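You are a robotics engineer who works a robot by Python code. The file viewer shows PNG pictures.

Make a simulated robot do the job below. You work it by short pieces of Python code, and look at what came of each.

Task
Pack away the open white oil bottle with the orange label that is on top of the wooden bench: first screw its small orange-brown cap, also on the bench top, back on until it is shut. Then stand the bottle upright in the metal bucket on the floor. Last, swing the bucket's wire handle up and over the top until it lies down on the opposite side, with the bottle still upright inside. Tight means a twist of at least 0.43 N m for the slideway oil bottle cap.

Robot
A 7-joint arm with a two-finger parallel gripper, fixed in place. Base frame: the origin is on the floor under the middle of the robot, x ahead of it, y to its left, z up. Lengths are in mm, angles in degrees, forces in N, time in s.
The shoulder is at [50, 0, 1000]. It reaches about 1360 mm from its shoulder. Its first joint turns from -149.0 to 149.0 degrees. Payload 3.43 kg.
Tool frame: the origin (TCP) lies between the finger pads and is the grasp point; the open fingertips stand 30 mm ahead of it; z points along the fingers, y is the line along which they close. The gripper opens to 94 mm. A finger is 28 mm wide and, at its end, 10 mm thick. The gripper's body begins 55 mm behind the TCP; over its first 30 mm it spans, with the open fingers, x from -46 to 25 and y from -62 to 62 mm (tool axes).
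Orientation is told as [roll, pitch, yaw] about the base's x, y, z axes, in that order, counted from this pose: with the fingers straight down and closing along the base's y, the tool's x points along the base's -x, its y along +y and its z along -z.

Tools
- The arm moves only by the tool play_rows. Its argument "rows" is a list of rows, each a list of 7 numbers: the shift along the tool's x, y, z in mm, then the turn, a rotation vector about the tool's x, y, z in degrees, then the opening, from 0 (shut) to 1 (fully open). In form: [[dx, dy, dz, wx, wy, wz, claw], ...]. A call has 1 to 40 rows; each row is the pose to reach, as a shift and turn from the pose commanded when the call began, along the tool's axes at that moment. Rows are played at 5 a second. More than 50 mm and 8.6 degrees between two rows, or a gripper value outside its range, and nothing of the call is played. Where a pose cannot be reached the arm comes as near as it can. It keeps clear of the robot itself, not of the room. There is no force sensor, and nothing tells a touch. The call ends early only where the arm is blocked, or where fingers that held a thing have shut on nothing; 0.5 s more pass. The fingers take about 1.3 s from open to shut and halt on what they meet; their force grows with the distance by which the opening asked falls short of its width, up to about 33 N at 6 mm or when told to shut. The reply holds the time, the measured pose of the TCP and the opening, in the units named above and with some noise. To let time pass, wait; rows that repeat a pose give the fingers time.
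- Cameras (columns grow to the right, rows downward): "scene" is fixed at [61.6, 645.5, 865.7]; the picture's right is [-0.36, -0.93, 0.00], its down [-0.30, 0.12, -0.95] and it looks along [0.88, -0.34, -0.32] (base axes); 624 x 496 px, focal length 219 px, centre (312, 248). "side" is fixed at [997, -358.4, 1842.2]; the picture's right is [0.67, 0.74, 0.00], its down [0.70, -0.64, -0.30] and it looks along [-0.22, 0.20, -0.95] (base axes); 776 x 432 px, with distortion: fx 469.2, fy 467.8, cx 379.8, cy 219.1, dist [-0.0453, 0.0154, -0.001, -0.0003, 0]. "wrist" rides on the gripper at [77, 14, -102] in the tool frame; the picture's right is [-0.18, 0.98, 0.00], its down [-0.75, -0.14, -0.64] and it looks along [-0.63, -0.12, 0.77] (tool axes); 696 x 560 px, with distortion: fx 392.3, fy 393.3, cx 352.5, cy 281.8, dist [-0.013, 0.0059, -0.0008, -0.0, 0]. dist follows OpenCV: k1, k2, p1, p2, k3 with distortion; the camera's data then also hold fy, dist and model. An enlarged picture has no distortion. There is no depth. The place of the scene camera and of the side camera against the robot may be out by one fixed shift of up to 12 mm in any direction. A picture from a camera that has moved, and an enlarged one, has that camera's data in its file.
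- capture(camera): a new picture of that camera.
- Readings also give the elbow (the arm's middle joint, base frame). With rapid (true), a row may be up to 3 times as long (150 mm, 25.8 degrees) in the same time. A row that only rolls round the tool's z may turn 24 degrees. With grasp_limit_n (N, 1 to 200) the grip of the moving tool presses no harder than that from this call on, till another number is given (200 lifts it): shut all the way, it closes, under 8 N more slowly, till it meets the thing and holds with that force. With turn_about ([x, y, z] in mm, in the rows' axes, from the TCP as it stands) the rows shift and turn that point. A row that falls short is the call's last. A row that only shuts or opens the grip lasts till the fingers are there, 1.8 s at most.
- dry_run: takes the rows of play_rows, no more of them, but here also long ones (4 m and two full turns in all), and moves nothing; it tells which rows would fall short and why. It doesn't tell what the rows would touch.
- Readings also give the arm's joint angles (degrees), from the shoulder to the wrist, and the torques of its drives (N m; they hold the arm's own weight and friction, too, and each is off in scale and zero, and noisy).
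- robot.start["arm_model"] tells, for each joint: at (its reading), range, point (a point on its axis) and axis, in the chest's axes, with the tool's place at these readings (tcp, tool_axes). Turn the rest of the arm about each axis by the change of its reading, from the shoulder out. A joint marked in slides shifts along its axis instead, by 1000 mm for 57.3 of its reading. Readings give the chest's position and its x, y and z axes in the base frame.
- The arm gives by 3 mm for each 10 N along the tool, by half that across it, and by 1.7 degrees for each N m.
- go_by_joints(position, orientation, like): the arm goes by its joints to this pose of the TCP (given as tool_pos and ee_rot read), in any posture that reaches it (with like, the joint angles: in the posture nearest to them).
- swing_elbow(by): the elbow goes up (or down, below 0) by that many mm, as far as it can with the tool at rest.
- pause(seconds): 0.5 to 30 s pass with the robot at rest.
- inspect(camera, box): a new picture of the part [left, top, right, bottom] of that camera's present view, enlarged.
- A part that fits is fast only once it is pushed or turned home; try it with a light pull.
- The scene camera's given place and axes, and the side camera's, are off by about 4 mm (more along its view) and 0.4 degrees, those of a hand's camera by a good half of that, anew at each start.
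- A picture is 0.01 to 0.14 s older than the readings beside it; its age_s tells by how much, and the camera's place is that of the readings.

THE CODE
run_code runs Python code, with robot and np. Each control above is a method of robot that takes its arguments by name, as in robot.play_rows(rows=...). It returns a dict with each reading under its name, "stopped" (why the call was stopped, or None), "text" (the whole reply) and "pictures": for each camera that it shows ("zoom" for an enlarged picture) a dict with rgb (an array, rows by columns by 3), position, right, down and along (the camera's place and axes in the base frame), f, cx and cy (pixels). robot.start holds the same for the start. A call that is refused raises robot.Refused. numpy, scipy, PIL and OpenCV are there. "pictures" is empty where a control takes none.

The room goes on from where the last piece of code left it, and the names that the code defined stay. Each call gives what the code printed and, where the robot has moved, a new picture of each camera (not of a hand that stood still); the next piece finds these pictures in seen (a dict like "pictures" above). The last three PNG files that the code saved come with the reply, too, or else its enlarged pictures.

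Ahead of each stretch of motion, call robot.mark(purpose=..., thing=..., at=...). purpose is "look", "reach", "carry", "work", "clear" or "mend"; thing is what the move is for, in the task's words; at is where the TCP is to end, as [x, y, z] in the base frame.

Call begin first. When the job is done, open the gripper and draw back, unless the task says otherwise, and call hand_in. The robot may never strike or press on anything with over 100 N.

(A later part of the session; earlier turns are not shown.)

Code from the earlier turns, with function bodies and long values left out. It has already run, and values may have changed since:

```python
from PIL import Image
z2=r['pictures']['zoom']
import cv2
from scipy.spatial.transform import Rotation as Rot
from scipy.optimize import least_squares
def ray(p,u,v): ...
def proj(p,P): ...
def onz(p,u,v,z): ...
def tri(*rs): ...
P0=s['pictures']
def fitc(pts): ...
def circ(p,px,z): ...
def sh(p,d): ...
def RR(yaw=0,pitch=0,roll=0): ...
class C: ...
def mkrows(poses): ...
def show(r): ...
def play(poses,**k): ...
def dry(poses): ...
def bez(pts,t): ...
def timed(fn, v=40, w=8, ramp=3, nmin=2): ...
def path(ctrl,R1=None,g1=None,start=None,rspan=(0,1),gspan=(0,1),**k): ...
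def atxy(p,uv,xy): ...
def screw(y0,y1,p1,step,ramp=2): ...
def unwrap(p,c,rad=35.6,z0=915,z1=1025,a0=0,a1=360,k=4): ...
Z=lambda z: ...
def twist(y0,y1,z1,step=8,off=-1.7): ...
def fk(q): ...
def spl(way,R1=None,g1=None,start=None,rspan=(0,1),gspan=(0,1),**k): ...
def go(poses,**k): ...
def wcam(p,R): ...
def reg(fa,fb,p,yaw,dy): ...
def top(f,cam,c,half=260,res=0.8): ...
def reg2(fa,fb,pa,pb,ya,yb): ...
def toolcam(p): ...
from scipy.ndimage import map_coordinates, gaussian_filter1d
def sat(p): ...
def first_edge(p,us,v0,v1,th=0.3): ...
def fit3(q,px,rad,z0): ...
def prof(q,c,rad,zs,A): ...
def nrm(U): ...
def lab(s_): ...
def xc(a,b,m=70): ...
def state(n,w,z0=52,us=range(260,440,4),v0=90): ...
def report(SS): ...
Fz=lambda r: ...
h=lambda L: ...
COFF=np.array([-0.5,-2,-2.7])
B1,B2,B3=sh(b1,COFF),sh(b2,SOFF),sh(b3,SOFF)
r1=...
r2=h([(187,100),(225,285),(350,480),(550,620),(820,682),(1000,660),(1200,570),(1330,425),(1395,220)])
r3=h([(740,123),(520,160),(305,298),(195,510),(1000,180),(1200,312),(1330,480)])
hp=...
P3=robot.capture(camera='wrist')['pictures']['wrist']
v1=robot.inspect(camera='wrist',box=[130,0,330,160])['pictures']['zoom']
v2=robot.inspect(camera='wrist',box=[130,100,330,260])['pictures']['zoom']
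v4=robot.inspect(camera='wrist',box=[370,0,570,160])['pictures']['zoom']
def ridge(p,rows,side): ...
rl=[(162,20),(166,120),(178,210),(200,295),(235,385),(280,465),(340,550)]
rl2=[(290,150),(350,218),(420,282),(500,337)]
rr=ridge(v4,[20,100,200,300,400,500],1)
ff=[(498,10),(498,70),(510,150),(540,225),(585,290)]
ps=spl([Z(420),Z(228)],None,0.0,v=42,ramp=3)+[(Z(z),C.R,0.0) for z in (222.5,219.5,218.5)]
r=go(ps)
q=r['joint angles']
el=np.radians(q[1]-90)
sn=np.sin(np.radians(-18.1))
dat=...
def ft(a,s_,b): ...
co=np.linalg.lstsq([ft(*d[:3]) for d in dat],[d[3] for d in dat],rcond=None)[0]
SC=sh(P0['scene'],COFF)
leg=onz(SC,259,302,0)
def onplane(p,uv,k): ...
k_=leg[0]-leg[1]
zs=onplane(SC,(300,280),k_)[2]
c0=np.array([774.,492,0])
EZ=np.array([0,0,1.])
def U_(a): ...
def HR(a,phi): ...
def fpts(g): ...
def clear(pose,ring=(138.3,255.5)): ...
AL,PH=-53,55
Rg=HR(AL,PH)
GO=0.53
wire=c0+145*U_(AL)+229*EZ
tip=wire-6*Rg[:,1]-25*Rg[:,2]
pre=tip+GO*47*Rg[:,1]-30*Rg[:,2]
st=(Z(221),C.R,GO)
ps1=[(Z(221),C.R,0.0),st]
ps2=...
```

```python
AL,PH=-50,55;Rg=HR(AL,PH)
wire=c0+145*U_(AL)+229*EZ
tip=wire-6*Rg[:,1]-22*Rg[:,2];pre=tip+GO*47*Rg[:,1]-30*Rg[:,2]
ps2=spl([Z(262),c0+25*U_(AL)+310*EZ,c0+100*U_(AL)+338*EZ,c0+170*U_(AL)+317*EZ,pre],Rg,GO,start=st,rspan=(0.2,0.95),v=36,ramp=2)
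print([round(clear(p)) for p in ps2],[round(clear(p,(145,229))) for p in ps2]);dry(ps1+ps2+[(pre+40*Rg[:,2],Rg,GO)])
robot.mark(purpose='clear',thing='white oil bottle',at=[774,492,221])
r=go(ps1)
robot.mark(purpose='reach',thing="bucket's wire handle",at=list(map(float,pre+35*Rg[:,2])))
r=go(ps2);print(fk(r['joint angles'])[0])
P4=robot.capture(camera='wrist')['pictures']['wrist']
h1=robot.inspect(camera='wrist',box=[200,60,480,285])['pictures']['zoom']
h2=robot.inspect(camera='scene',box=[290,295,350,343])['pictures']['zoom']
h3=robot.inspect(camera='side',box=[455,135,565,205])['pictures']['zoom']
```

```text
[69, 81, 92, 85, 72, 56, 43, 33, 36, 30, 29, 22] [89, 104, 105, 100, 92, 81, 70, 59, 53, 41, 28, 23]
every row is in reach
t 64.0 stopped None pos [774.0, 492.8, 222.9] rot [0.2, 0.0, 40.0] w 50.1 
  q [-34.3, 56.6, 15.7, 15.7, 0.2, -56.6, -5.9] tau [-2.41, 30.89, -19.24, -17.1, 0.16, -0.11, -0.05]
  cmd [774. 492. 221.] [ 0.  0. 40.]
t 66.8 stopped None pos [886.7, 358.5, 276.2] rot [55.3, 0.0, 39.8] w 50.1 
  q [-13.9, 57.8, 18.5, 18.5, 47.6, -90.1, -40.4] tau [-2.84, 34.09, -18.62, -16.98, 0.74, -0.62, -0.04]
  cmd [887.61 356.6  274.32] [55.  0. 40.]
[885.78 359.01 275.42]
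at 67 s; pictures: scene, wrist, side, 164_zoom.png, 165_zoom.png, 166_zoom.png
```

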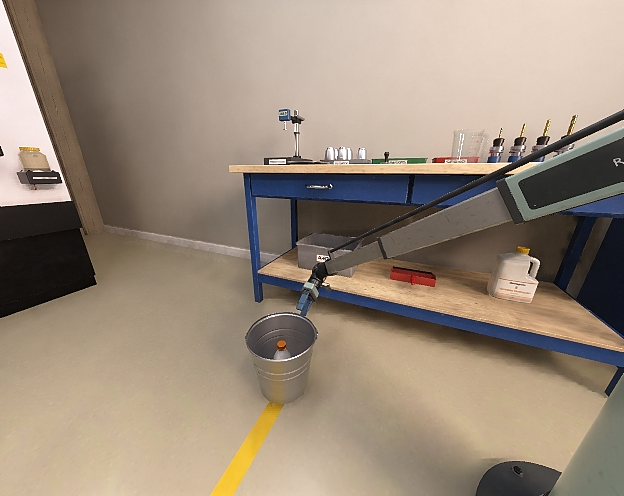

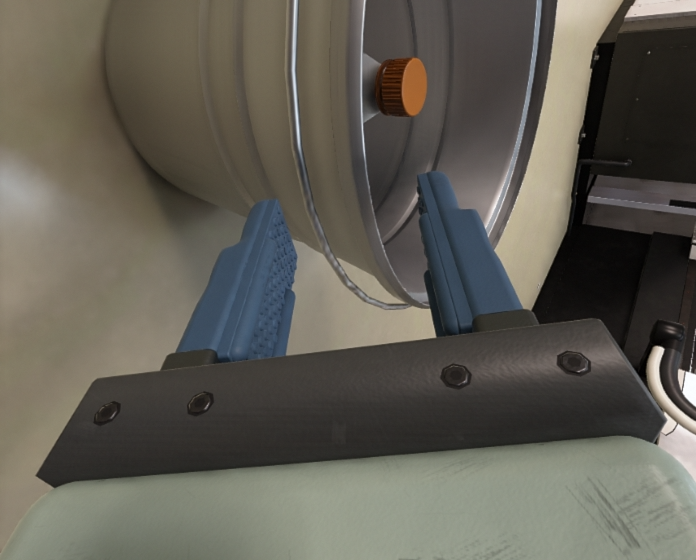

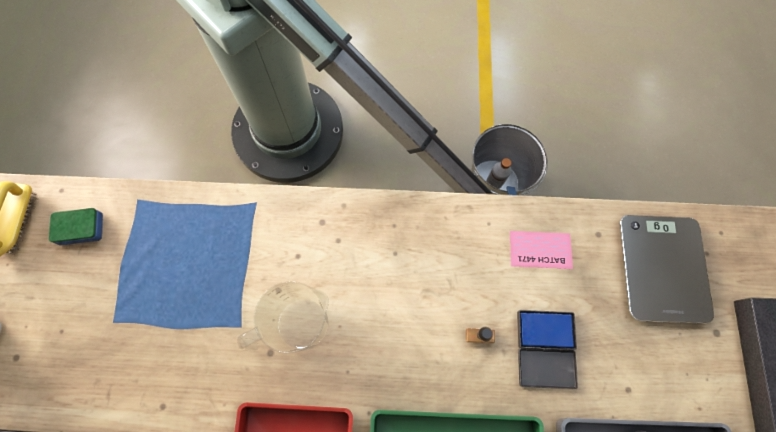

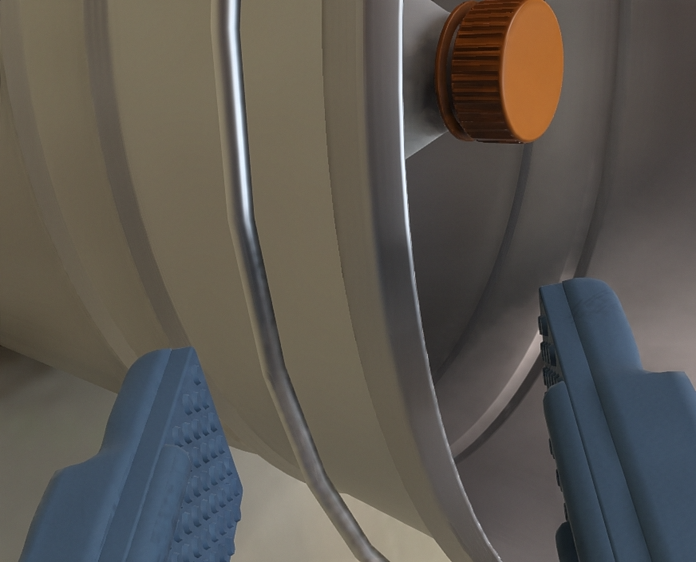

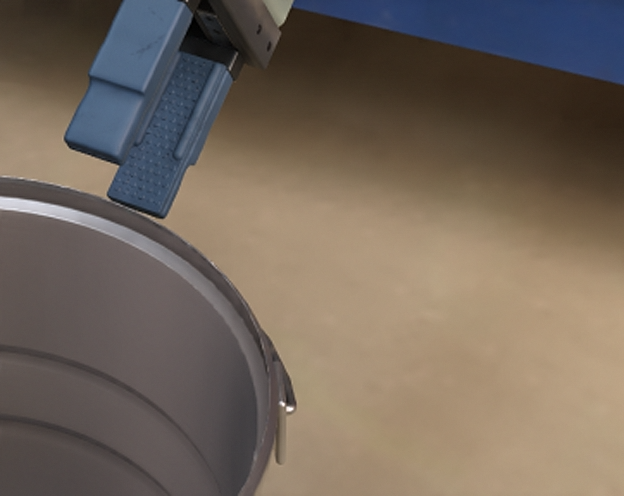

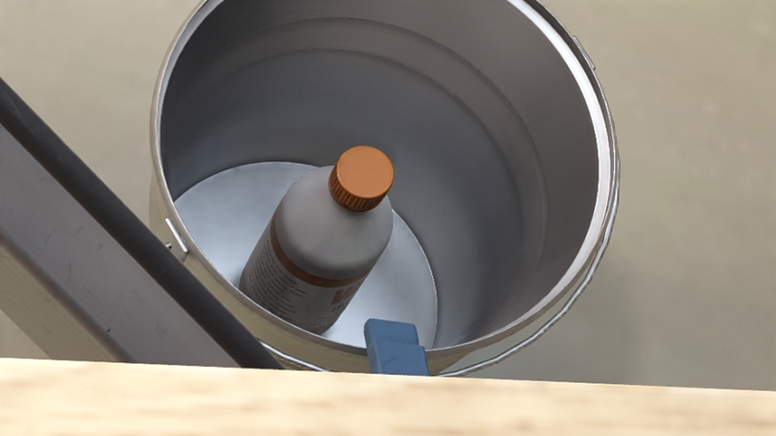

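```python
h4=robot.inspect(camera='wrist',box=[300,215,450,335])['pictures']['zoom']
h5=robot.inspect(camera='wrist',box=[280,0,600,257])['pictures']['zoom']
def cmdcam(p):
    q=toolcam(p);q['position']=C.p+C.R@q['position']
    for k in ('right','down','along'): q[k]=C.R@q[k]
    return q
for p,n in ((h1,'a'),(h4,'b'),(h5,'c')):
    I=Image.fromarray(p['rgb']);I.resize((I.width*2,I.height*2),Image.LANCZOS).save(n+'.png')
```

```text
at 67 s; pictures: a.png, b.png, c.png
```

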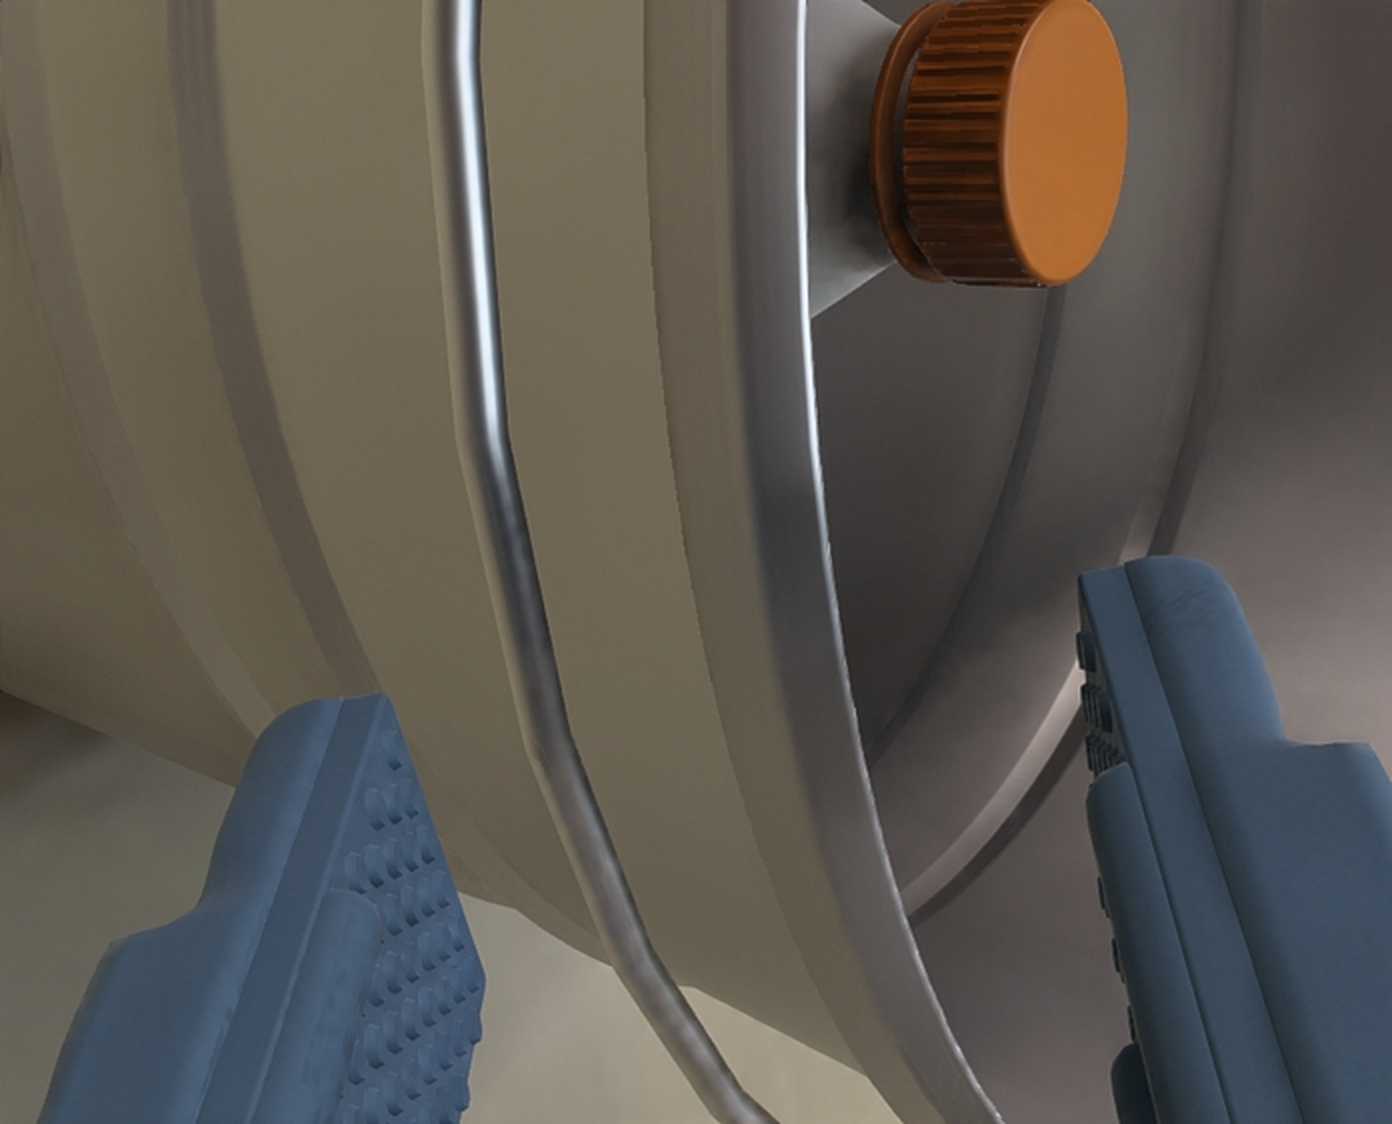

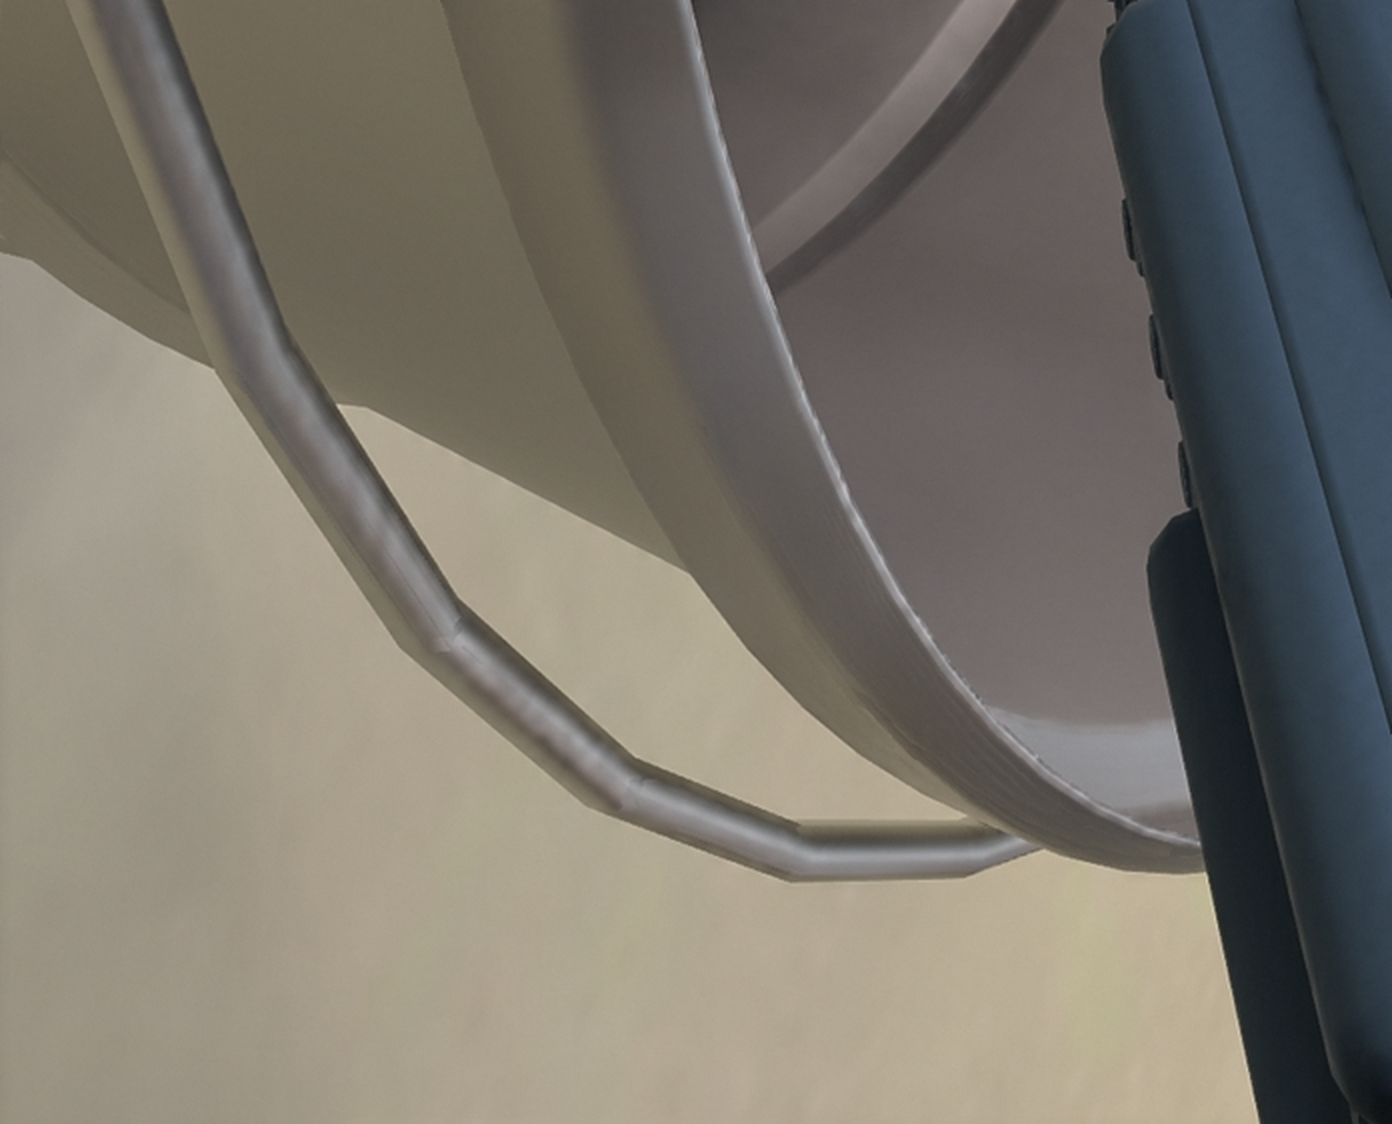

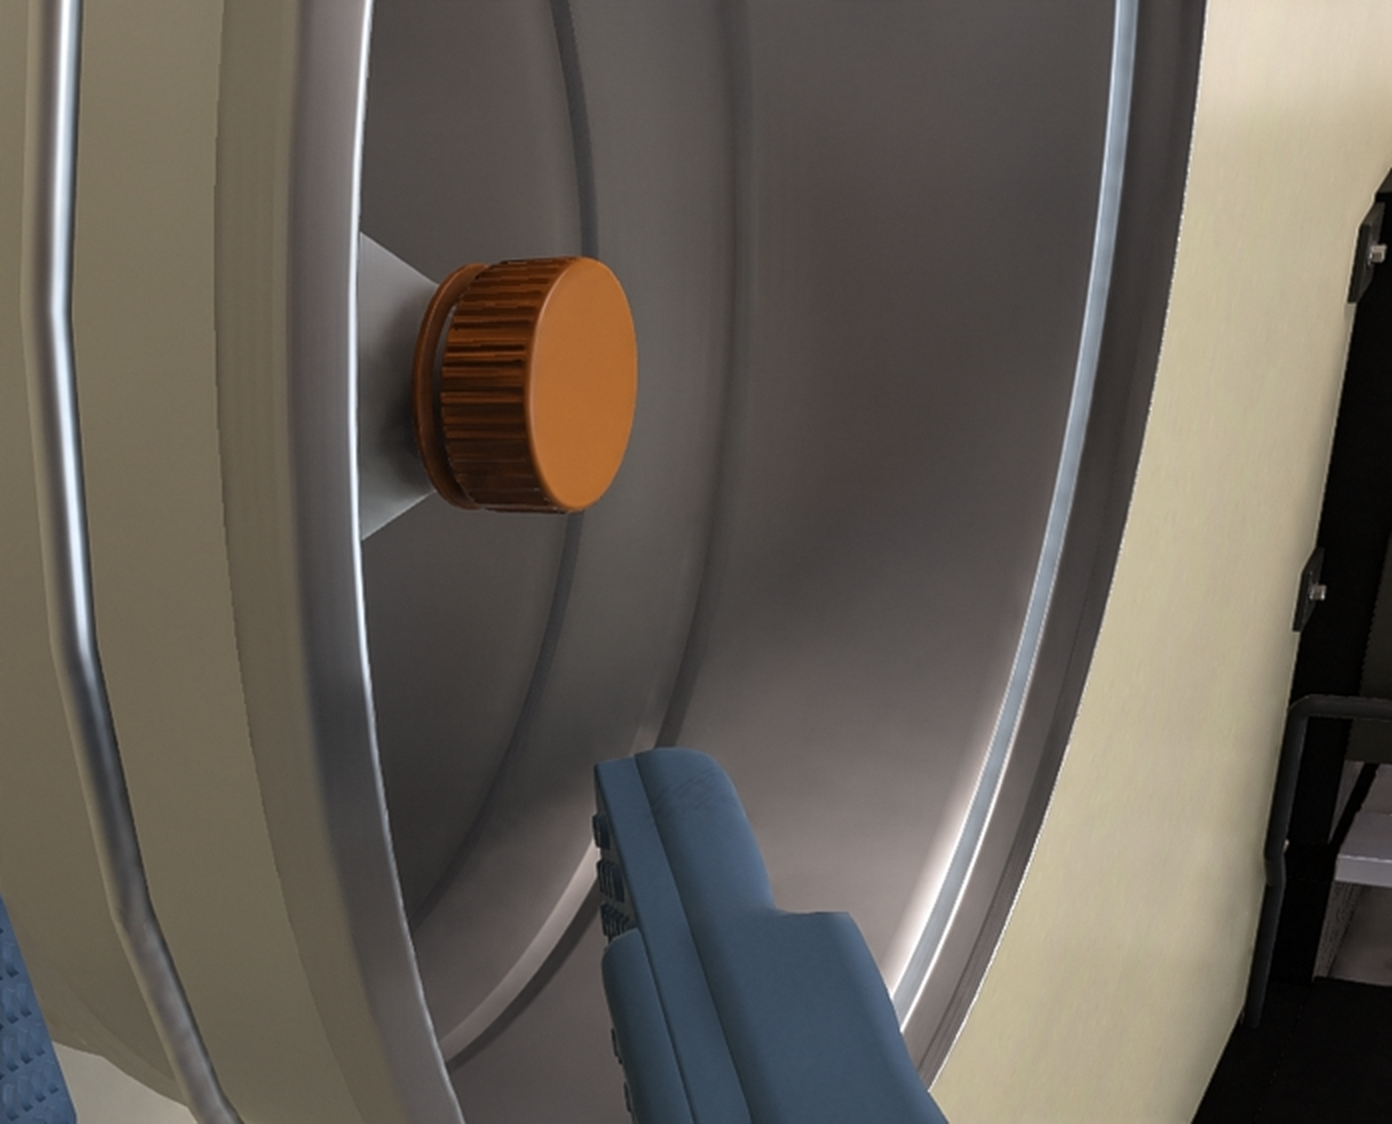

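```python
H1,H4,H5=cmdcam(h1),cmdcam(h4),cmdcam(h5)
near=[(H1,p) for p in h([(806,10),(806,200),(818,440),(845,660),(885,850),(940,1000),(1000,1115)])]+[(H4,p) for p in h([(800,385),(900,590),(990,712),(1100,803)])]+[(H5,p) for p in h([(373,5),(360,220)])]
far=[(H5,p) for p in h([(1206,5),(1175,280),(1130,510),(1075,730),(1010,915),(940,1075)])]
def f(x): return [np.linalg.norm(onz(q,*p,x[2])[:2]-x[:2])-137.0 for q,p in near]+[0.4*(np.linalg.norm(onz(q,*p,x[2])[:2]-x[:2])-137.6) for q,p in far]
o=least_squares(f,[774,492,257]);print('rim',o.x,o.fun);rim=o.x
vs=[(H1,(451/2,45/2)),(H1,(484/2,445/2)),(H1,(549/2,742/2)),(H4,(257/2,362/2)),(H4,(433/2,628/2)),(H4,(615/2,785/2)),(H4,(797/2,852/2)),(H4,(970/2,850/2))]
def wpt(M,psi,th,Ra,Rb,beta):
    e=U_(psi);a=U_(psi+90);d=e*np.cos(np.radians(th))+EZ*np.sin(np.radians(th))
    return M+Ra*np.sin(np.radians(beta))*a+Rb*np.cos(np.radians(beta))*d
for k0 in (-6,-5,-4):
    def f(x):
        M=np.array([rim[0],rim[1],x[0]])
        return np.r_[np.concatenate([(proj(q,wpt(M,x[1],x[2],x[3],x[4],11.25*(k0+i)))[0]-p)*1000/q['f']*[1,0.3] for i,(q,p) in enumerate(vs)]),(x[3]-145.5)*2]
    o=least_squares(f,[243,-17.6,-7,146,146]);print(k0,o.x,np.round(o.cost,1))
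low=[(H1,p) for p in h([(645,50),(660,350),(700,630),(770,900),(860,1070)])]
for rad in (130,132,134,136):
    out=[]
    for q,p in low:
        zz=least_squares(lambda z:np.linalg.norm(onz(q,*p,z[0])[:2]-rim[:2])-rad,[245]).x[0];out.append(round(zz,1))
    print('step',rad,out)
```

```text
rim [774.32 489.55 257.22] [ 0.12  0.04  0.05  0.04  0.13 -0.36 -0.07  0.17  0.09  0.   -0.05 -0.04 -0.13 -0.5   0.48 -0.07  0.39 -0.33  0.03]
-6 [234.36  -2.55  -3.71 143.59 145.91] 39.3
-5 [235.4  -14.13  -3.74 142.24 145.81] 70.9
-4 [231.93 -26.26  -1.43 139.71 146.18] 133.4
step 130 [np.float64(237.2), np.float64(237.0), np.float64(236.3), np.float64(233.2), np.float64(223.8)]
step 132 [np.float64(238.9), np.float64(238.7), np.float64(238.1), np.float64(235.7), np.float64(230.3)]
step 134 [np.float64(240.5), np.float64(240.4), np.float64(239.9), np.float64(238.0), np.float64(235.0)]
step 136 [np.float64(242.1), np.float64(242.0), np.float64(241.7), np.float64(240.2), np.float64(238.9)]
at 67 s; pictures: none, as the robot has not moved
```

```python
# align the side and scene views on the rim found by the wrist camera
cs,_,_=fitc([onz(B2,*p,rim[2]) for p in r2]+[onz(B3,*p,rim[2]) for p in r3]);B2a=sh(B2,np.r_[rim[:2]-cs,0])
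cs,_,_=circ(B1,r1,rim[2]);B1a=sh(B1,np.r_[rim[:2]-cs,0]);CO2=COFF+np.r_[rim[:2]-cs,0]
E1=tri(ray(B1a,1132/2,417/2),ray(B2a,208/2,405/2));print(E1);E2=onz(B1a,101/2,465/2,E1[0][2]);print(E2,(E1[0]+E2)/2)
ks=[-7,-6,-5,-4,-3,-1,0,1,2,3,4,5]
for k0 in (-6,-5,-4):
  for sk in (0,1):
    kk=[k+(sk if i>=5 else 0) for i,k in enumerate(ks)]
    def f(x):
        M=np.array([rim[0],rim[1],x[0]])
        return np.r_[np.concatenate([(proj(q,wpt(M,x[1],x[2],x[3],x[4],x[5]*(k0+i)))[0]-p)*150/q['f']*[1,0.4] for i,(q,p) in enumerate(vs)]),
          np.concatenate([(proj(B2a,wpt(M,x[1],x[2],x[3],x[4],x[5]*k))[0]-p)*1800/B2a['f']*0.5 for k,p in zip(kk,hp)]),(x[1]+17.65)]
    o=least_squares(f,[243,-17.6,-7,146,146,10.5]);print(k0,sk,o.x,np.round(o.cost,1))
```

```text
(array([731.92, 350.95, 237.99]), [np.float64(0.15539811258406436), np.float64(0.1553981125839296)])
[820.12 630.21 237.99] [776.02 490.58 237.99]
-6 0 [204.47 -18.88  15.87 133.34 156.75  11.46] 637.1
-6 1 [199.29 -24.97  18.98 133.4  161.87  10.37] 766.8
-5 0 [223.9  -19.46   4.49 141.41 148.77  11.66] 148.2
-5 1 [218.12 -25.93   8.77 140.44 152.15  10.53] 216.4
-4 0 [241.05 -20.1   -7.53 146.64 144.94  11.63] 125.1
-4 1 [240.28 -26.84  -4.67 146.14 145.76  10.45] 46.0
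at 67 s; pictures: none, as the robot has not moved
```

```python
Mh=np.array([rim[0]+0.5,rim[1]+0.3,238.0]);PSI=-17.5
def inpl(q,p,th,M=None):
    M=Mh if M is None else M
    e=U_(PSI);a=U_(PSI+90);d=e*np.cos(np.radians(th))+EZ*np.sin(np.radians(th));n=np.cross(a,d)
    o,v_=ray(q,*p);X=o+v_*((M-o)@n)/(v_@n)-M;return round(float(np.degrees(np.arctan2(X@a,X@d))),1),round(float(np.linalg.norm(X)),1)
for th in (-3,-4,-5,-6,-7):
    print(th,[inpl(q,p,th) for q,p in [(H5,(27,2))]+vs]);print('   ',[inpl(B2a,p,th) for p in hp])
```

```text
-3 [(-60.1, 147.2), (-52.1, 147.2), (-41.4, 147.1), (-31.2, 146.9), (-20.7, 146.7), (-10.5, 146.4), (-0.2, 146.0), (10.3, 145.6), (21.0, 145.5)]
    [(-83.1, 145.9), (-72.7, 146.5), (-62.2, 146.5), (-51.8, 145.7), (-41.5, 145.7), (-10.5, 145.4), (0.5, 146.1), (11.2, 145.9), (21.4, 146.0), (32.1, 146.0), (42.5, 146.5), (52.7, 146.7)]
-4 [(-60.2, 146.0), (-52.1, 145.7), (-41.1, 145.4), (-30.5, 145.1), (-19.6, 145.2), (-9.1, 145.4), (1.5, 145.7), (12.3, 146.1), (22.9, 146.9)]
    [(-83.1, 145.7), (-72.7, 146.2), (-62.2, 146.0), (-51.7, 145.1), (-41.4, 145.0), (-10.1, 144.9), (1.0, 145.7), (11.6, 145.8), (21.8, 146.1), (32.5, 146.3), (42.9, 146.9), (53.0, 147.2)]
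-5 [(-60.4, 144.9), (-52.2, 144.3), (-40.8, 143.6), (-29.9, 143.4), (-18.6, 143.7), (-7.7, 144.4), (3.2, 145.6), (14.1, 146.9), (24.8, 148.5)]
    [(-83.2, 145.6), (-72.8, 145.9), (-62.2, 145.5), (-51.6, 144.4), (-41.2, 144.3), (-9.7, 144.4), (1.5, 145.5), (12.1, 145.8), (22.3, 146.3), (33.0, 146.6), (43.2, 147.4), (53.3, 147.7)]
-6 [(-60.6, 143.8), (-52.2, 142.9), (-40.5, 142.0), (-29.2, 141.8), (-17.5, 142.4), (-6.2, 143.7), (5.0, 145.6), (16.0, 147.8), (26.6, 150.2)]
    [(-83.2, 145.5), (-72.8, 145.6), (-62.2, 145.0), (-51.6, 143.8), (-41.1, 143.6), (-9.3, 143.9), (1.9, 145.2), (12.6, 145.8), (22.8, 146.5), (33.4, 147.0), (43.6, 147.9), (53.5, 148.2)]
-7 [(-60.7, 142.8), (-52.2, 141.5), (-40.2, 140.4), (-28.5, 140.2), (-16.4, 141.1), (-4.8, 143.0), (6.7, 145.8), (17.8, 148.9), (28.4, 152.2)]
    [(-83.2, 145.4), (-72.8, 145.3), (-62.2, 144.5), (-51.5, 143.2), (-40.9, 143.0), (-8.9, 143.5), (2.4, 145.0), (13.1, 145.8), (23.2, 146.7), (33.8, 147.4), (43.9, 148.4), (53.8, 148.7)]
at 67 s; pictures: none, as the robot has not moved
```

```python
c0=np.array([rim[0],rim[1],0])
def tippose(rho,z,al,R,g,side=-1):
    t=c0+rho*U_(al)+z*EZ;return (t-side*g*47*R[:,1]-30*R[:,2],R,g)
tp_=tippose(140.0,218,AL,Rg,GO)
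robot.mark(purpose='reach',thing="bucket's wire handle",at=list(map(float,tp_[0])))
r=go(spl([tp_[0]],None,GO,v=10,ramp=2)+[tp_])
h6=robot.inspect(camera='wrist',box=[215,130,415,291])['pictures']['zoom']
h7=robot.inspect(camera='wrist',box=[280,0,660,306])['pictures']['zoom']
h8=robot.inspect(camera='side',box=[470,160,540,200])['pictures']['zoom']
def overlay(p,th,name,cam=None,k=2):
    q=cam or cmdcam(p);I=cv2.resize(p['rgb'],None,fx=k,fy=k,interpolation=cv2.INTER_CUBIC)
    def dots(P,col):
        P=np.array(P);P=P[(P-q['position'])@q['along']>20]
        for a,b in proj(q,P):
            if 0<=a<2000 and 0<=b<2000: cv2.circle(I,(int(a*k),int(b*k)),2,col,-1)
    dots([c0+137*U_(a)+rim[2]*EZ for a in np.arange(0,360,2.)],(255,0,0))
    dots([wpt(Mh,PSI,th,146,146,b) for b in np.arange(-90,91,2.)],(0,255,0))
    dots([C.p+C.R@[x,s_*C.g*47,30] for x in np.arange(-14,15,4) for s_ in(-1,1)],(255,255,0))
    Image.fromarray(I).save(name)
overlay(h6,-3.5,'a.png');overlay(h7,-3.5,'b.png');Image.fromarray(h8['rgb']).save('c.png')
```

```text
t 68.3 stopped None pos [870.4, 376.9, 256.9] rot [55.2, 0.0, 39.9] w 50.1 
  q [-15.2, 56.7, 18.5, 18.5, 48.2, -88.5, -40.5] tau [-2.23, 33.76, -19.01, -16.72, 0.82, -0.66, -0.05]
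  cmd [870.92 374.42 255.61] [55.  0. 40.]
at 68 s; pictures: scene, wrist, side, a.png, b.png, c.png
```

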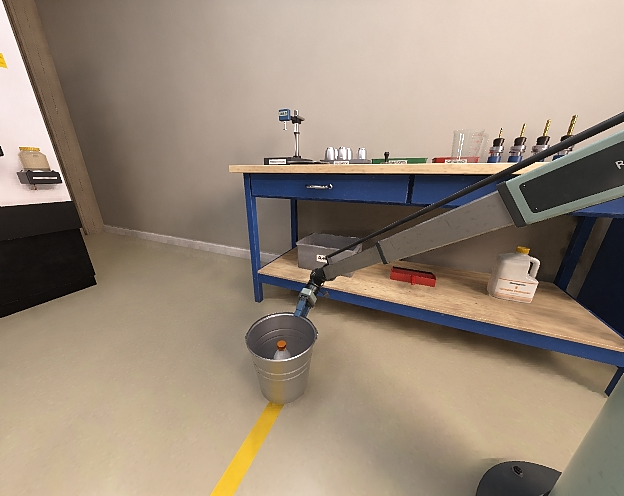

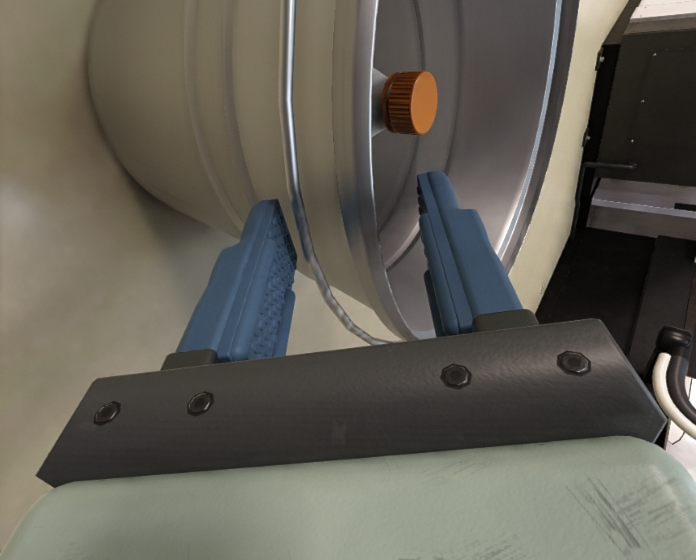

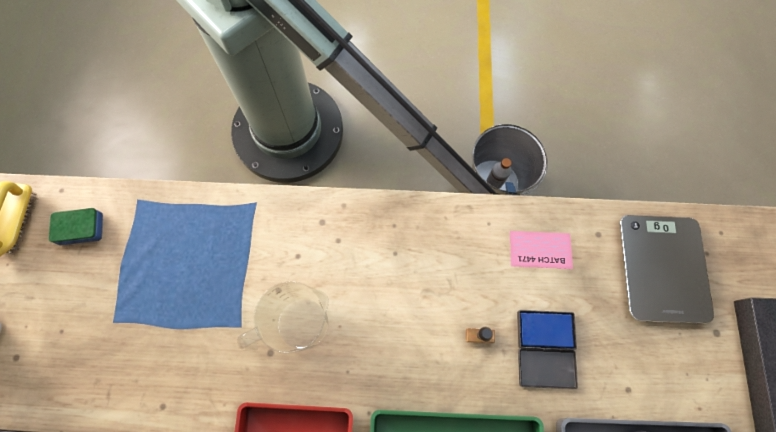

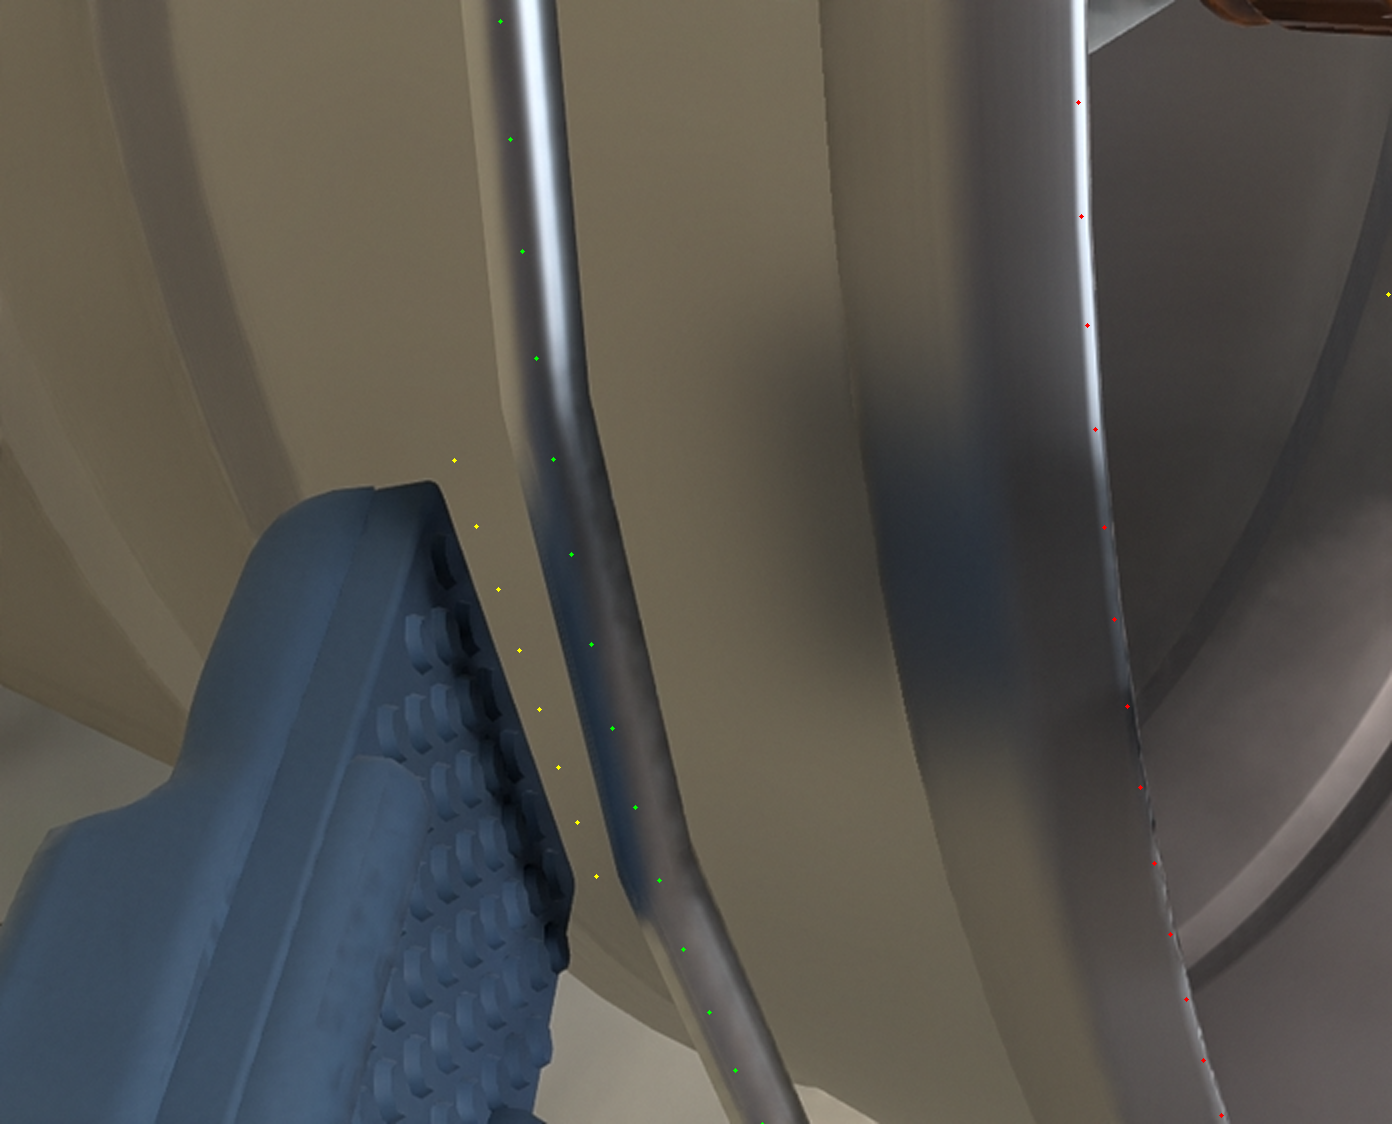

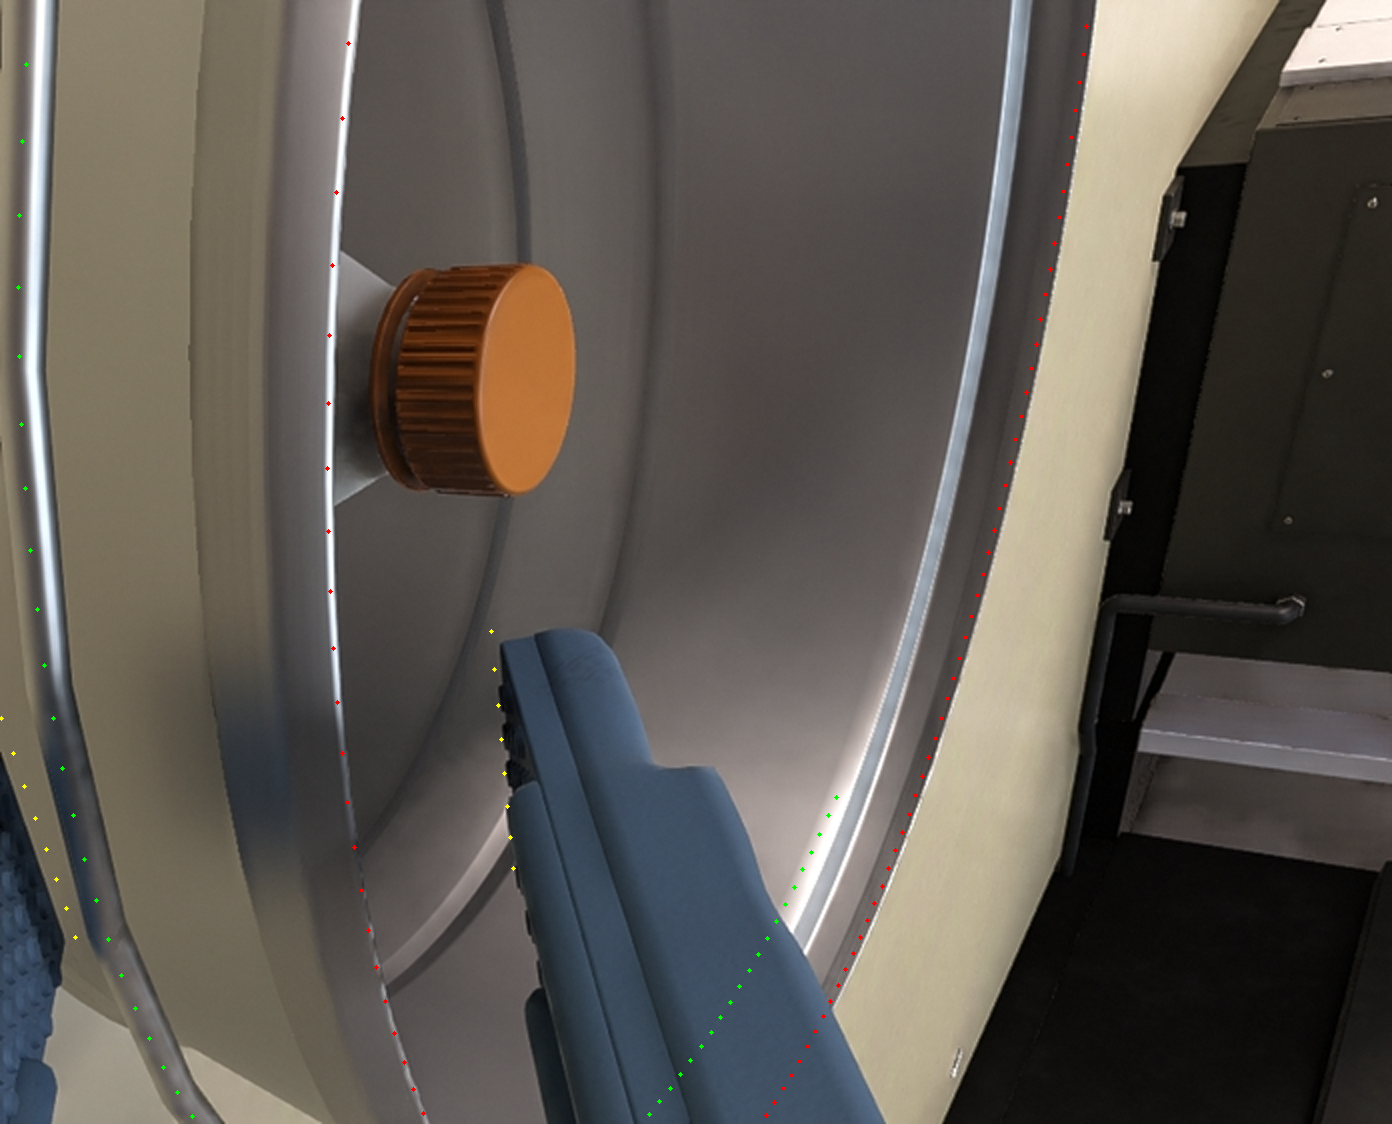

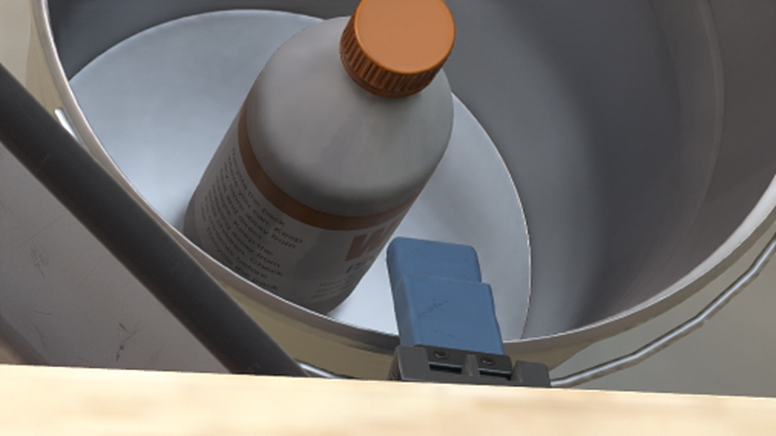

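```python
def hpose(th,beta,gam,t,w,s):
    e=U_(PSI);a=U_(PSI+90);T_,Bt,Gm=np.radians([th,beta,gam])
    d=e*np.cos(T_)+EZ*np.sin(T_);m=-e*np.sin(T_)+EZ*np.cos(T_);rh=np.sin(Bt)*a+np.cos(Bt)*d
    z=-np.cos(Gm)*rh-np.sin(Gm)*m;y=-np.sin(Gm)*rh+np.cos(Gm)*m
    return (Mh+146*rh-s*y-(30-t)*z,np.stack([np.cross(y,z),y,z],1),w/94)
ps=[tippose(a,b,AL,Rg,GO) for a,b in [(139.7,223),(139.6,231),(139.7,240),(139.7,249),(139.6,256),(137,262),(132.5,268)]]
kf=[(19,-32.5,19,16,48),(24,-32,18,21,42),(30,-30.5,18,25,34),(36,-28.5,18,27,27),(40,-27.5,18,28,22)]
for i,(th,be,ga,t,w) in enumerate(kf):
    p,R,g=hpose(th,be,ga,t,w,-(w/2-2.1))
    if i==0:
        tipc=p+R@[0,-w/2,30];R=Rg@Rot.from_rotvec(0.55*Rot.from_matrix(Rg.T@R).as_rotvec()).as_matrix();p=tipc-R@[0,-w/2,30]
    ps.append((p,R,g))
def steps(ps):
    pr=(C.p,C.R,C.g)
    for p in ps:
        tl=p[0]+p[1]@[0,-p[2]*47,30]-c0;tu=p[0]+p[1]@[0,p[2]*47,30]-c0
        print(round(np.linalg.norm(p[0]-pr[0]),1),round(np.degrees(Rot.from_matrix(pr[1].T@p[1]).magnitude()),1),'clr',round(clear(p),1),'tip-',np.array([np.hypot(*tl[:2]),tl[2]]),'tip+',np.array([np.hypot(*tu[:2]),tu[2]]),'L',round(np.linalg.norm(p[0]-200*p[1][:,2]-[50,0,1000])));pr=p
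steps(ps)
robot.mark(purpose='work',thing="bucket's wire handle",at=list(map(float,hpose(183.5,0,-38,8,50,23)[0])))
r=go(ps)
h9=robot.inspect(camera='wrist',box=[200,100,500,341])['pictures']['zoom']
h10=robot.inspect(camera='scene',box=[225,265,355,368])['pictures']['zoom']
overlay(h9,40,'a.png',k=1);overlay(h10,40,'b.png',cam=sh(h10,CO2))
```

```text
5.0 0.0 clr 22.0 tip- [139.7 223. ] tip+ [111.12 263.81] L 1144
8.0 0.0 clr 20.9 tip- [139.6 231. ] tip+ [111.02 271.81] L 1140
9.0 0.0 clr 13.7 tip- [139.7 240. ] tip+ [111.12 280.81] L 1135
9.0 0.0 clr 6.6 tip- [139.7 249. ] tip+ [111.12 289.81] L 1130
7.0 0.0 clr 1.4 tip- [139.6 256. ] tip+ [111.02 296.81] L 1127
6.5 0.0 clr 4.7 tip- [137. 262.] tip+ [108.42 302.81] L 1123
7.5 0.0 clr 4.3 tip- [132.5 268. ] tip+ [103.92 308.81] L 1118
6.1 5.6 clr 3.9 tip- [128.53 267.32] tip+ [101.15 306.42] L 1107
8.9 7.9 clr 11.9 tip- [121.85 273.94] tip+ [ 96.46 305.96] L 1085
9.6 6.2 clr 22.1 tip- [115.03 282.52] tip+ [ 92.31 305.99] L 1067
10.5 6.3 clr 33.1 tip- [108.78 292.12] tip+ [ 89.14 308.59] L 1050
6.7 4.1 clr 40.5 tip- [104.43 298.27] tip+ [ 87.68 310.42] L 1037
t 71.1 stopped None pos [842.9, 399.3, 329.8] rot [35.3, -17.4, 50.8] w 22.6 
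  q [-18.7, 60.3, 15.3, 15.3, 40.4, -72.6, -54.5] tau [-6.68, 29.56, -16.06, -14.7, 1.09, -0.51, -0.05]
  cmd [843.16 398.03 327.72] [ 35.34 -17.27  50.76]
at 71 s; pictures: scene, wrist, side, a.png, b.png
```

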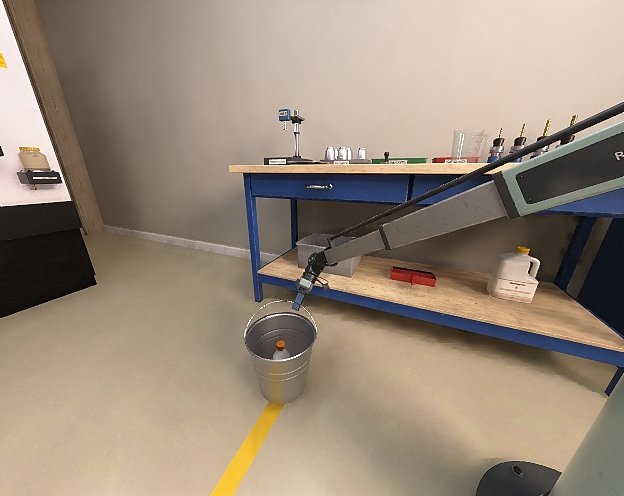

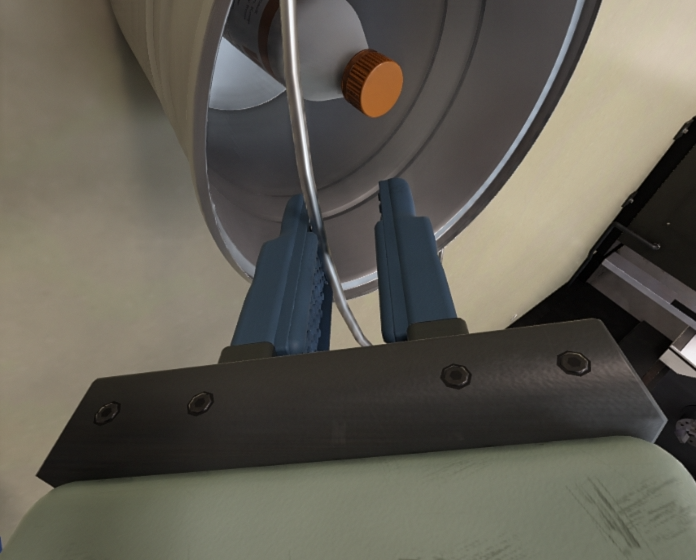

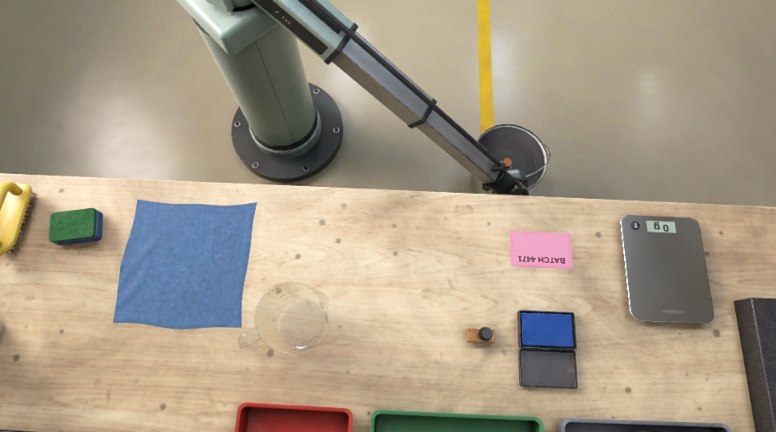

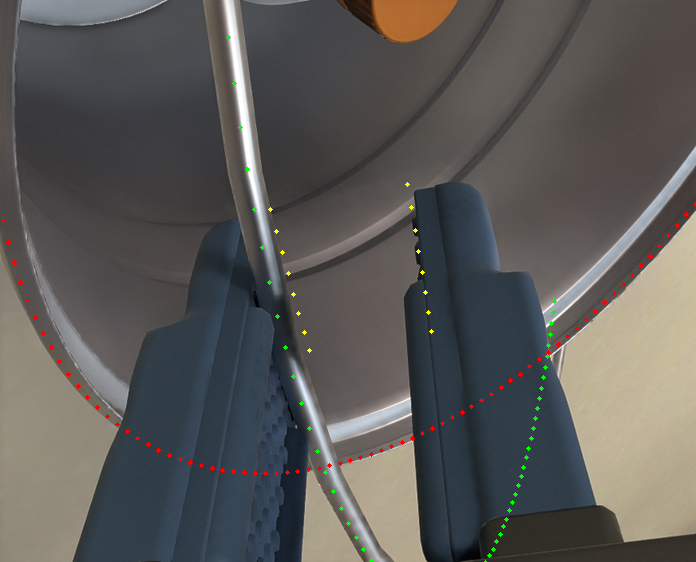

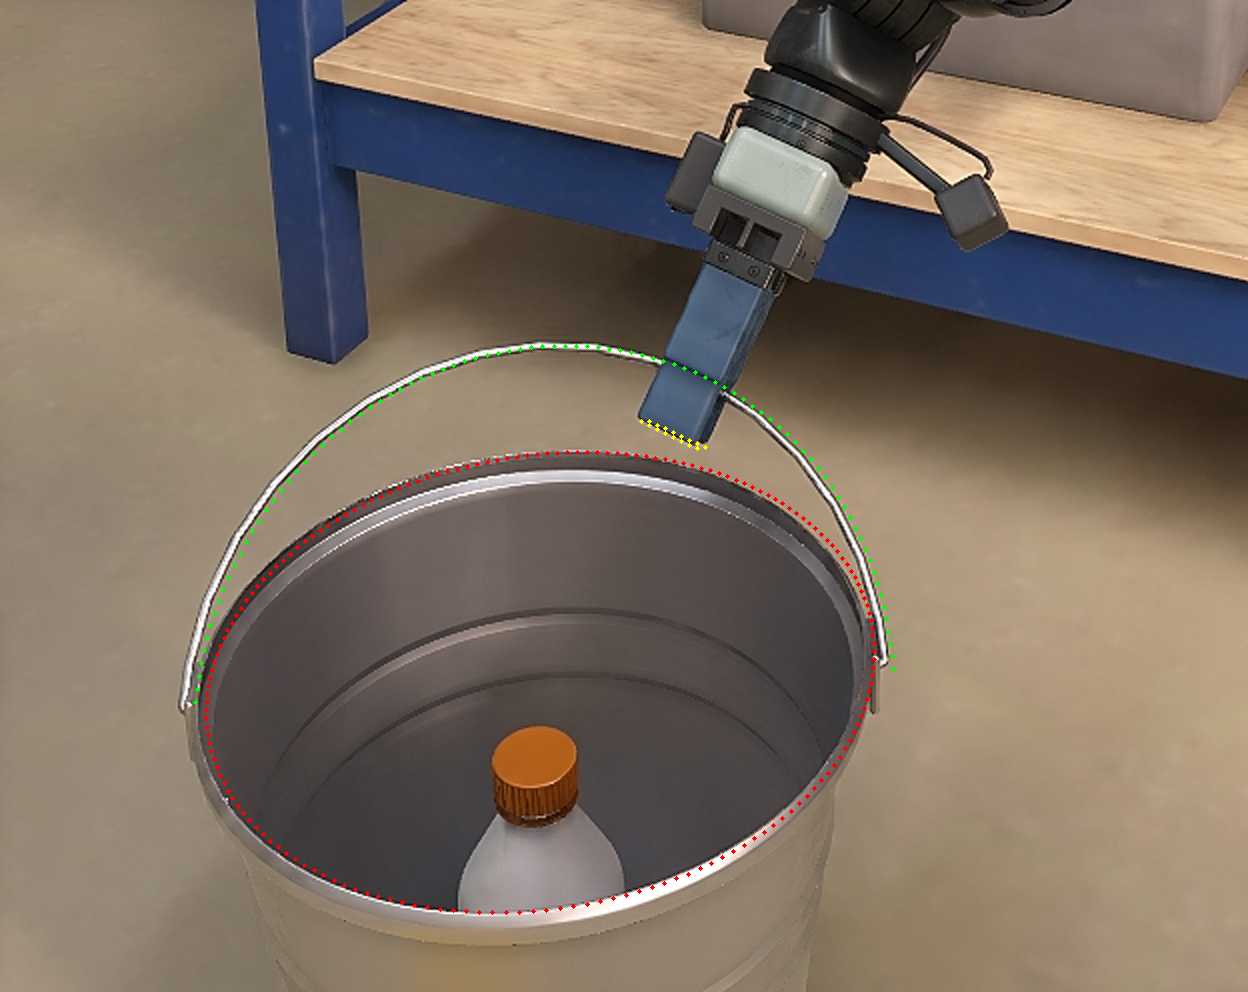

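```python
z2b=robot.inspect(camera='scene',box=[225,300,345,415])['pictures']['zoom']
h11=robot.inspect(camera='wrist',box=[265,180,385,277])['pictures']['zoom']
Image.fromarray(np.hstack([z2['rgb'],z2b['rgb']])).save('a.png');Image.fromarray(h11['rgb']).save('b.png')
d=np.clip(128+4*(z2b['rgb'].astype(int)*z2['rgb'][300:,:100].mean()/z2b['rgb'][300:,:100].mean()-z2['rgb']),0,255).astype(np.uint8);Image.fromarray(d).resize((1248,992)).save('c.png')
```

```text
at 71 s; pictures: a.png, b.png, c.png
```

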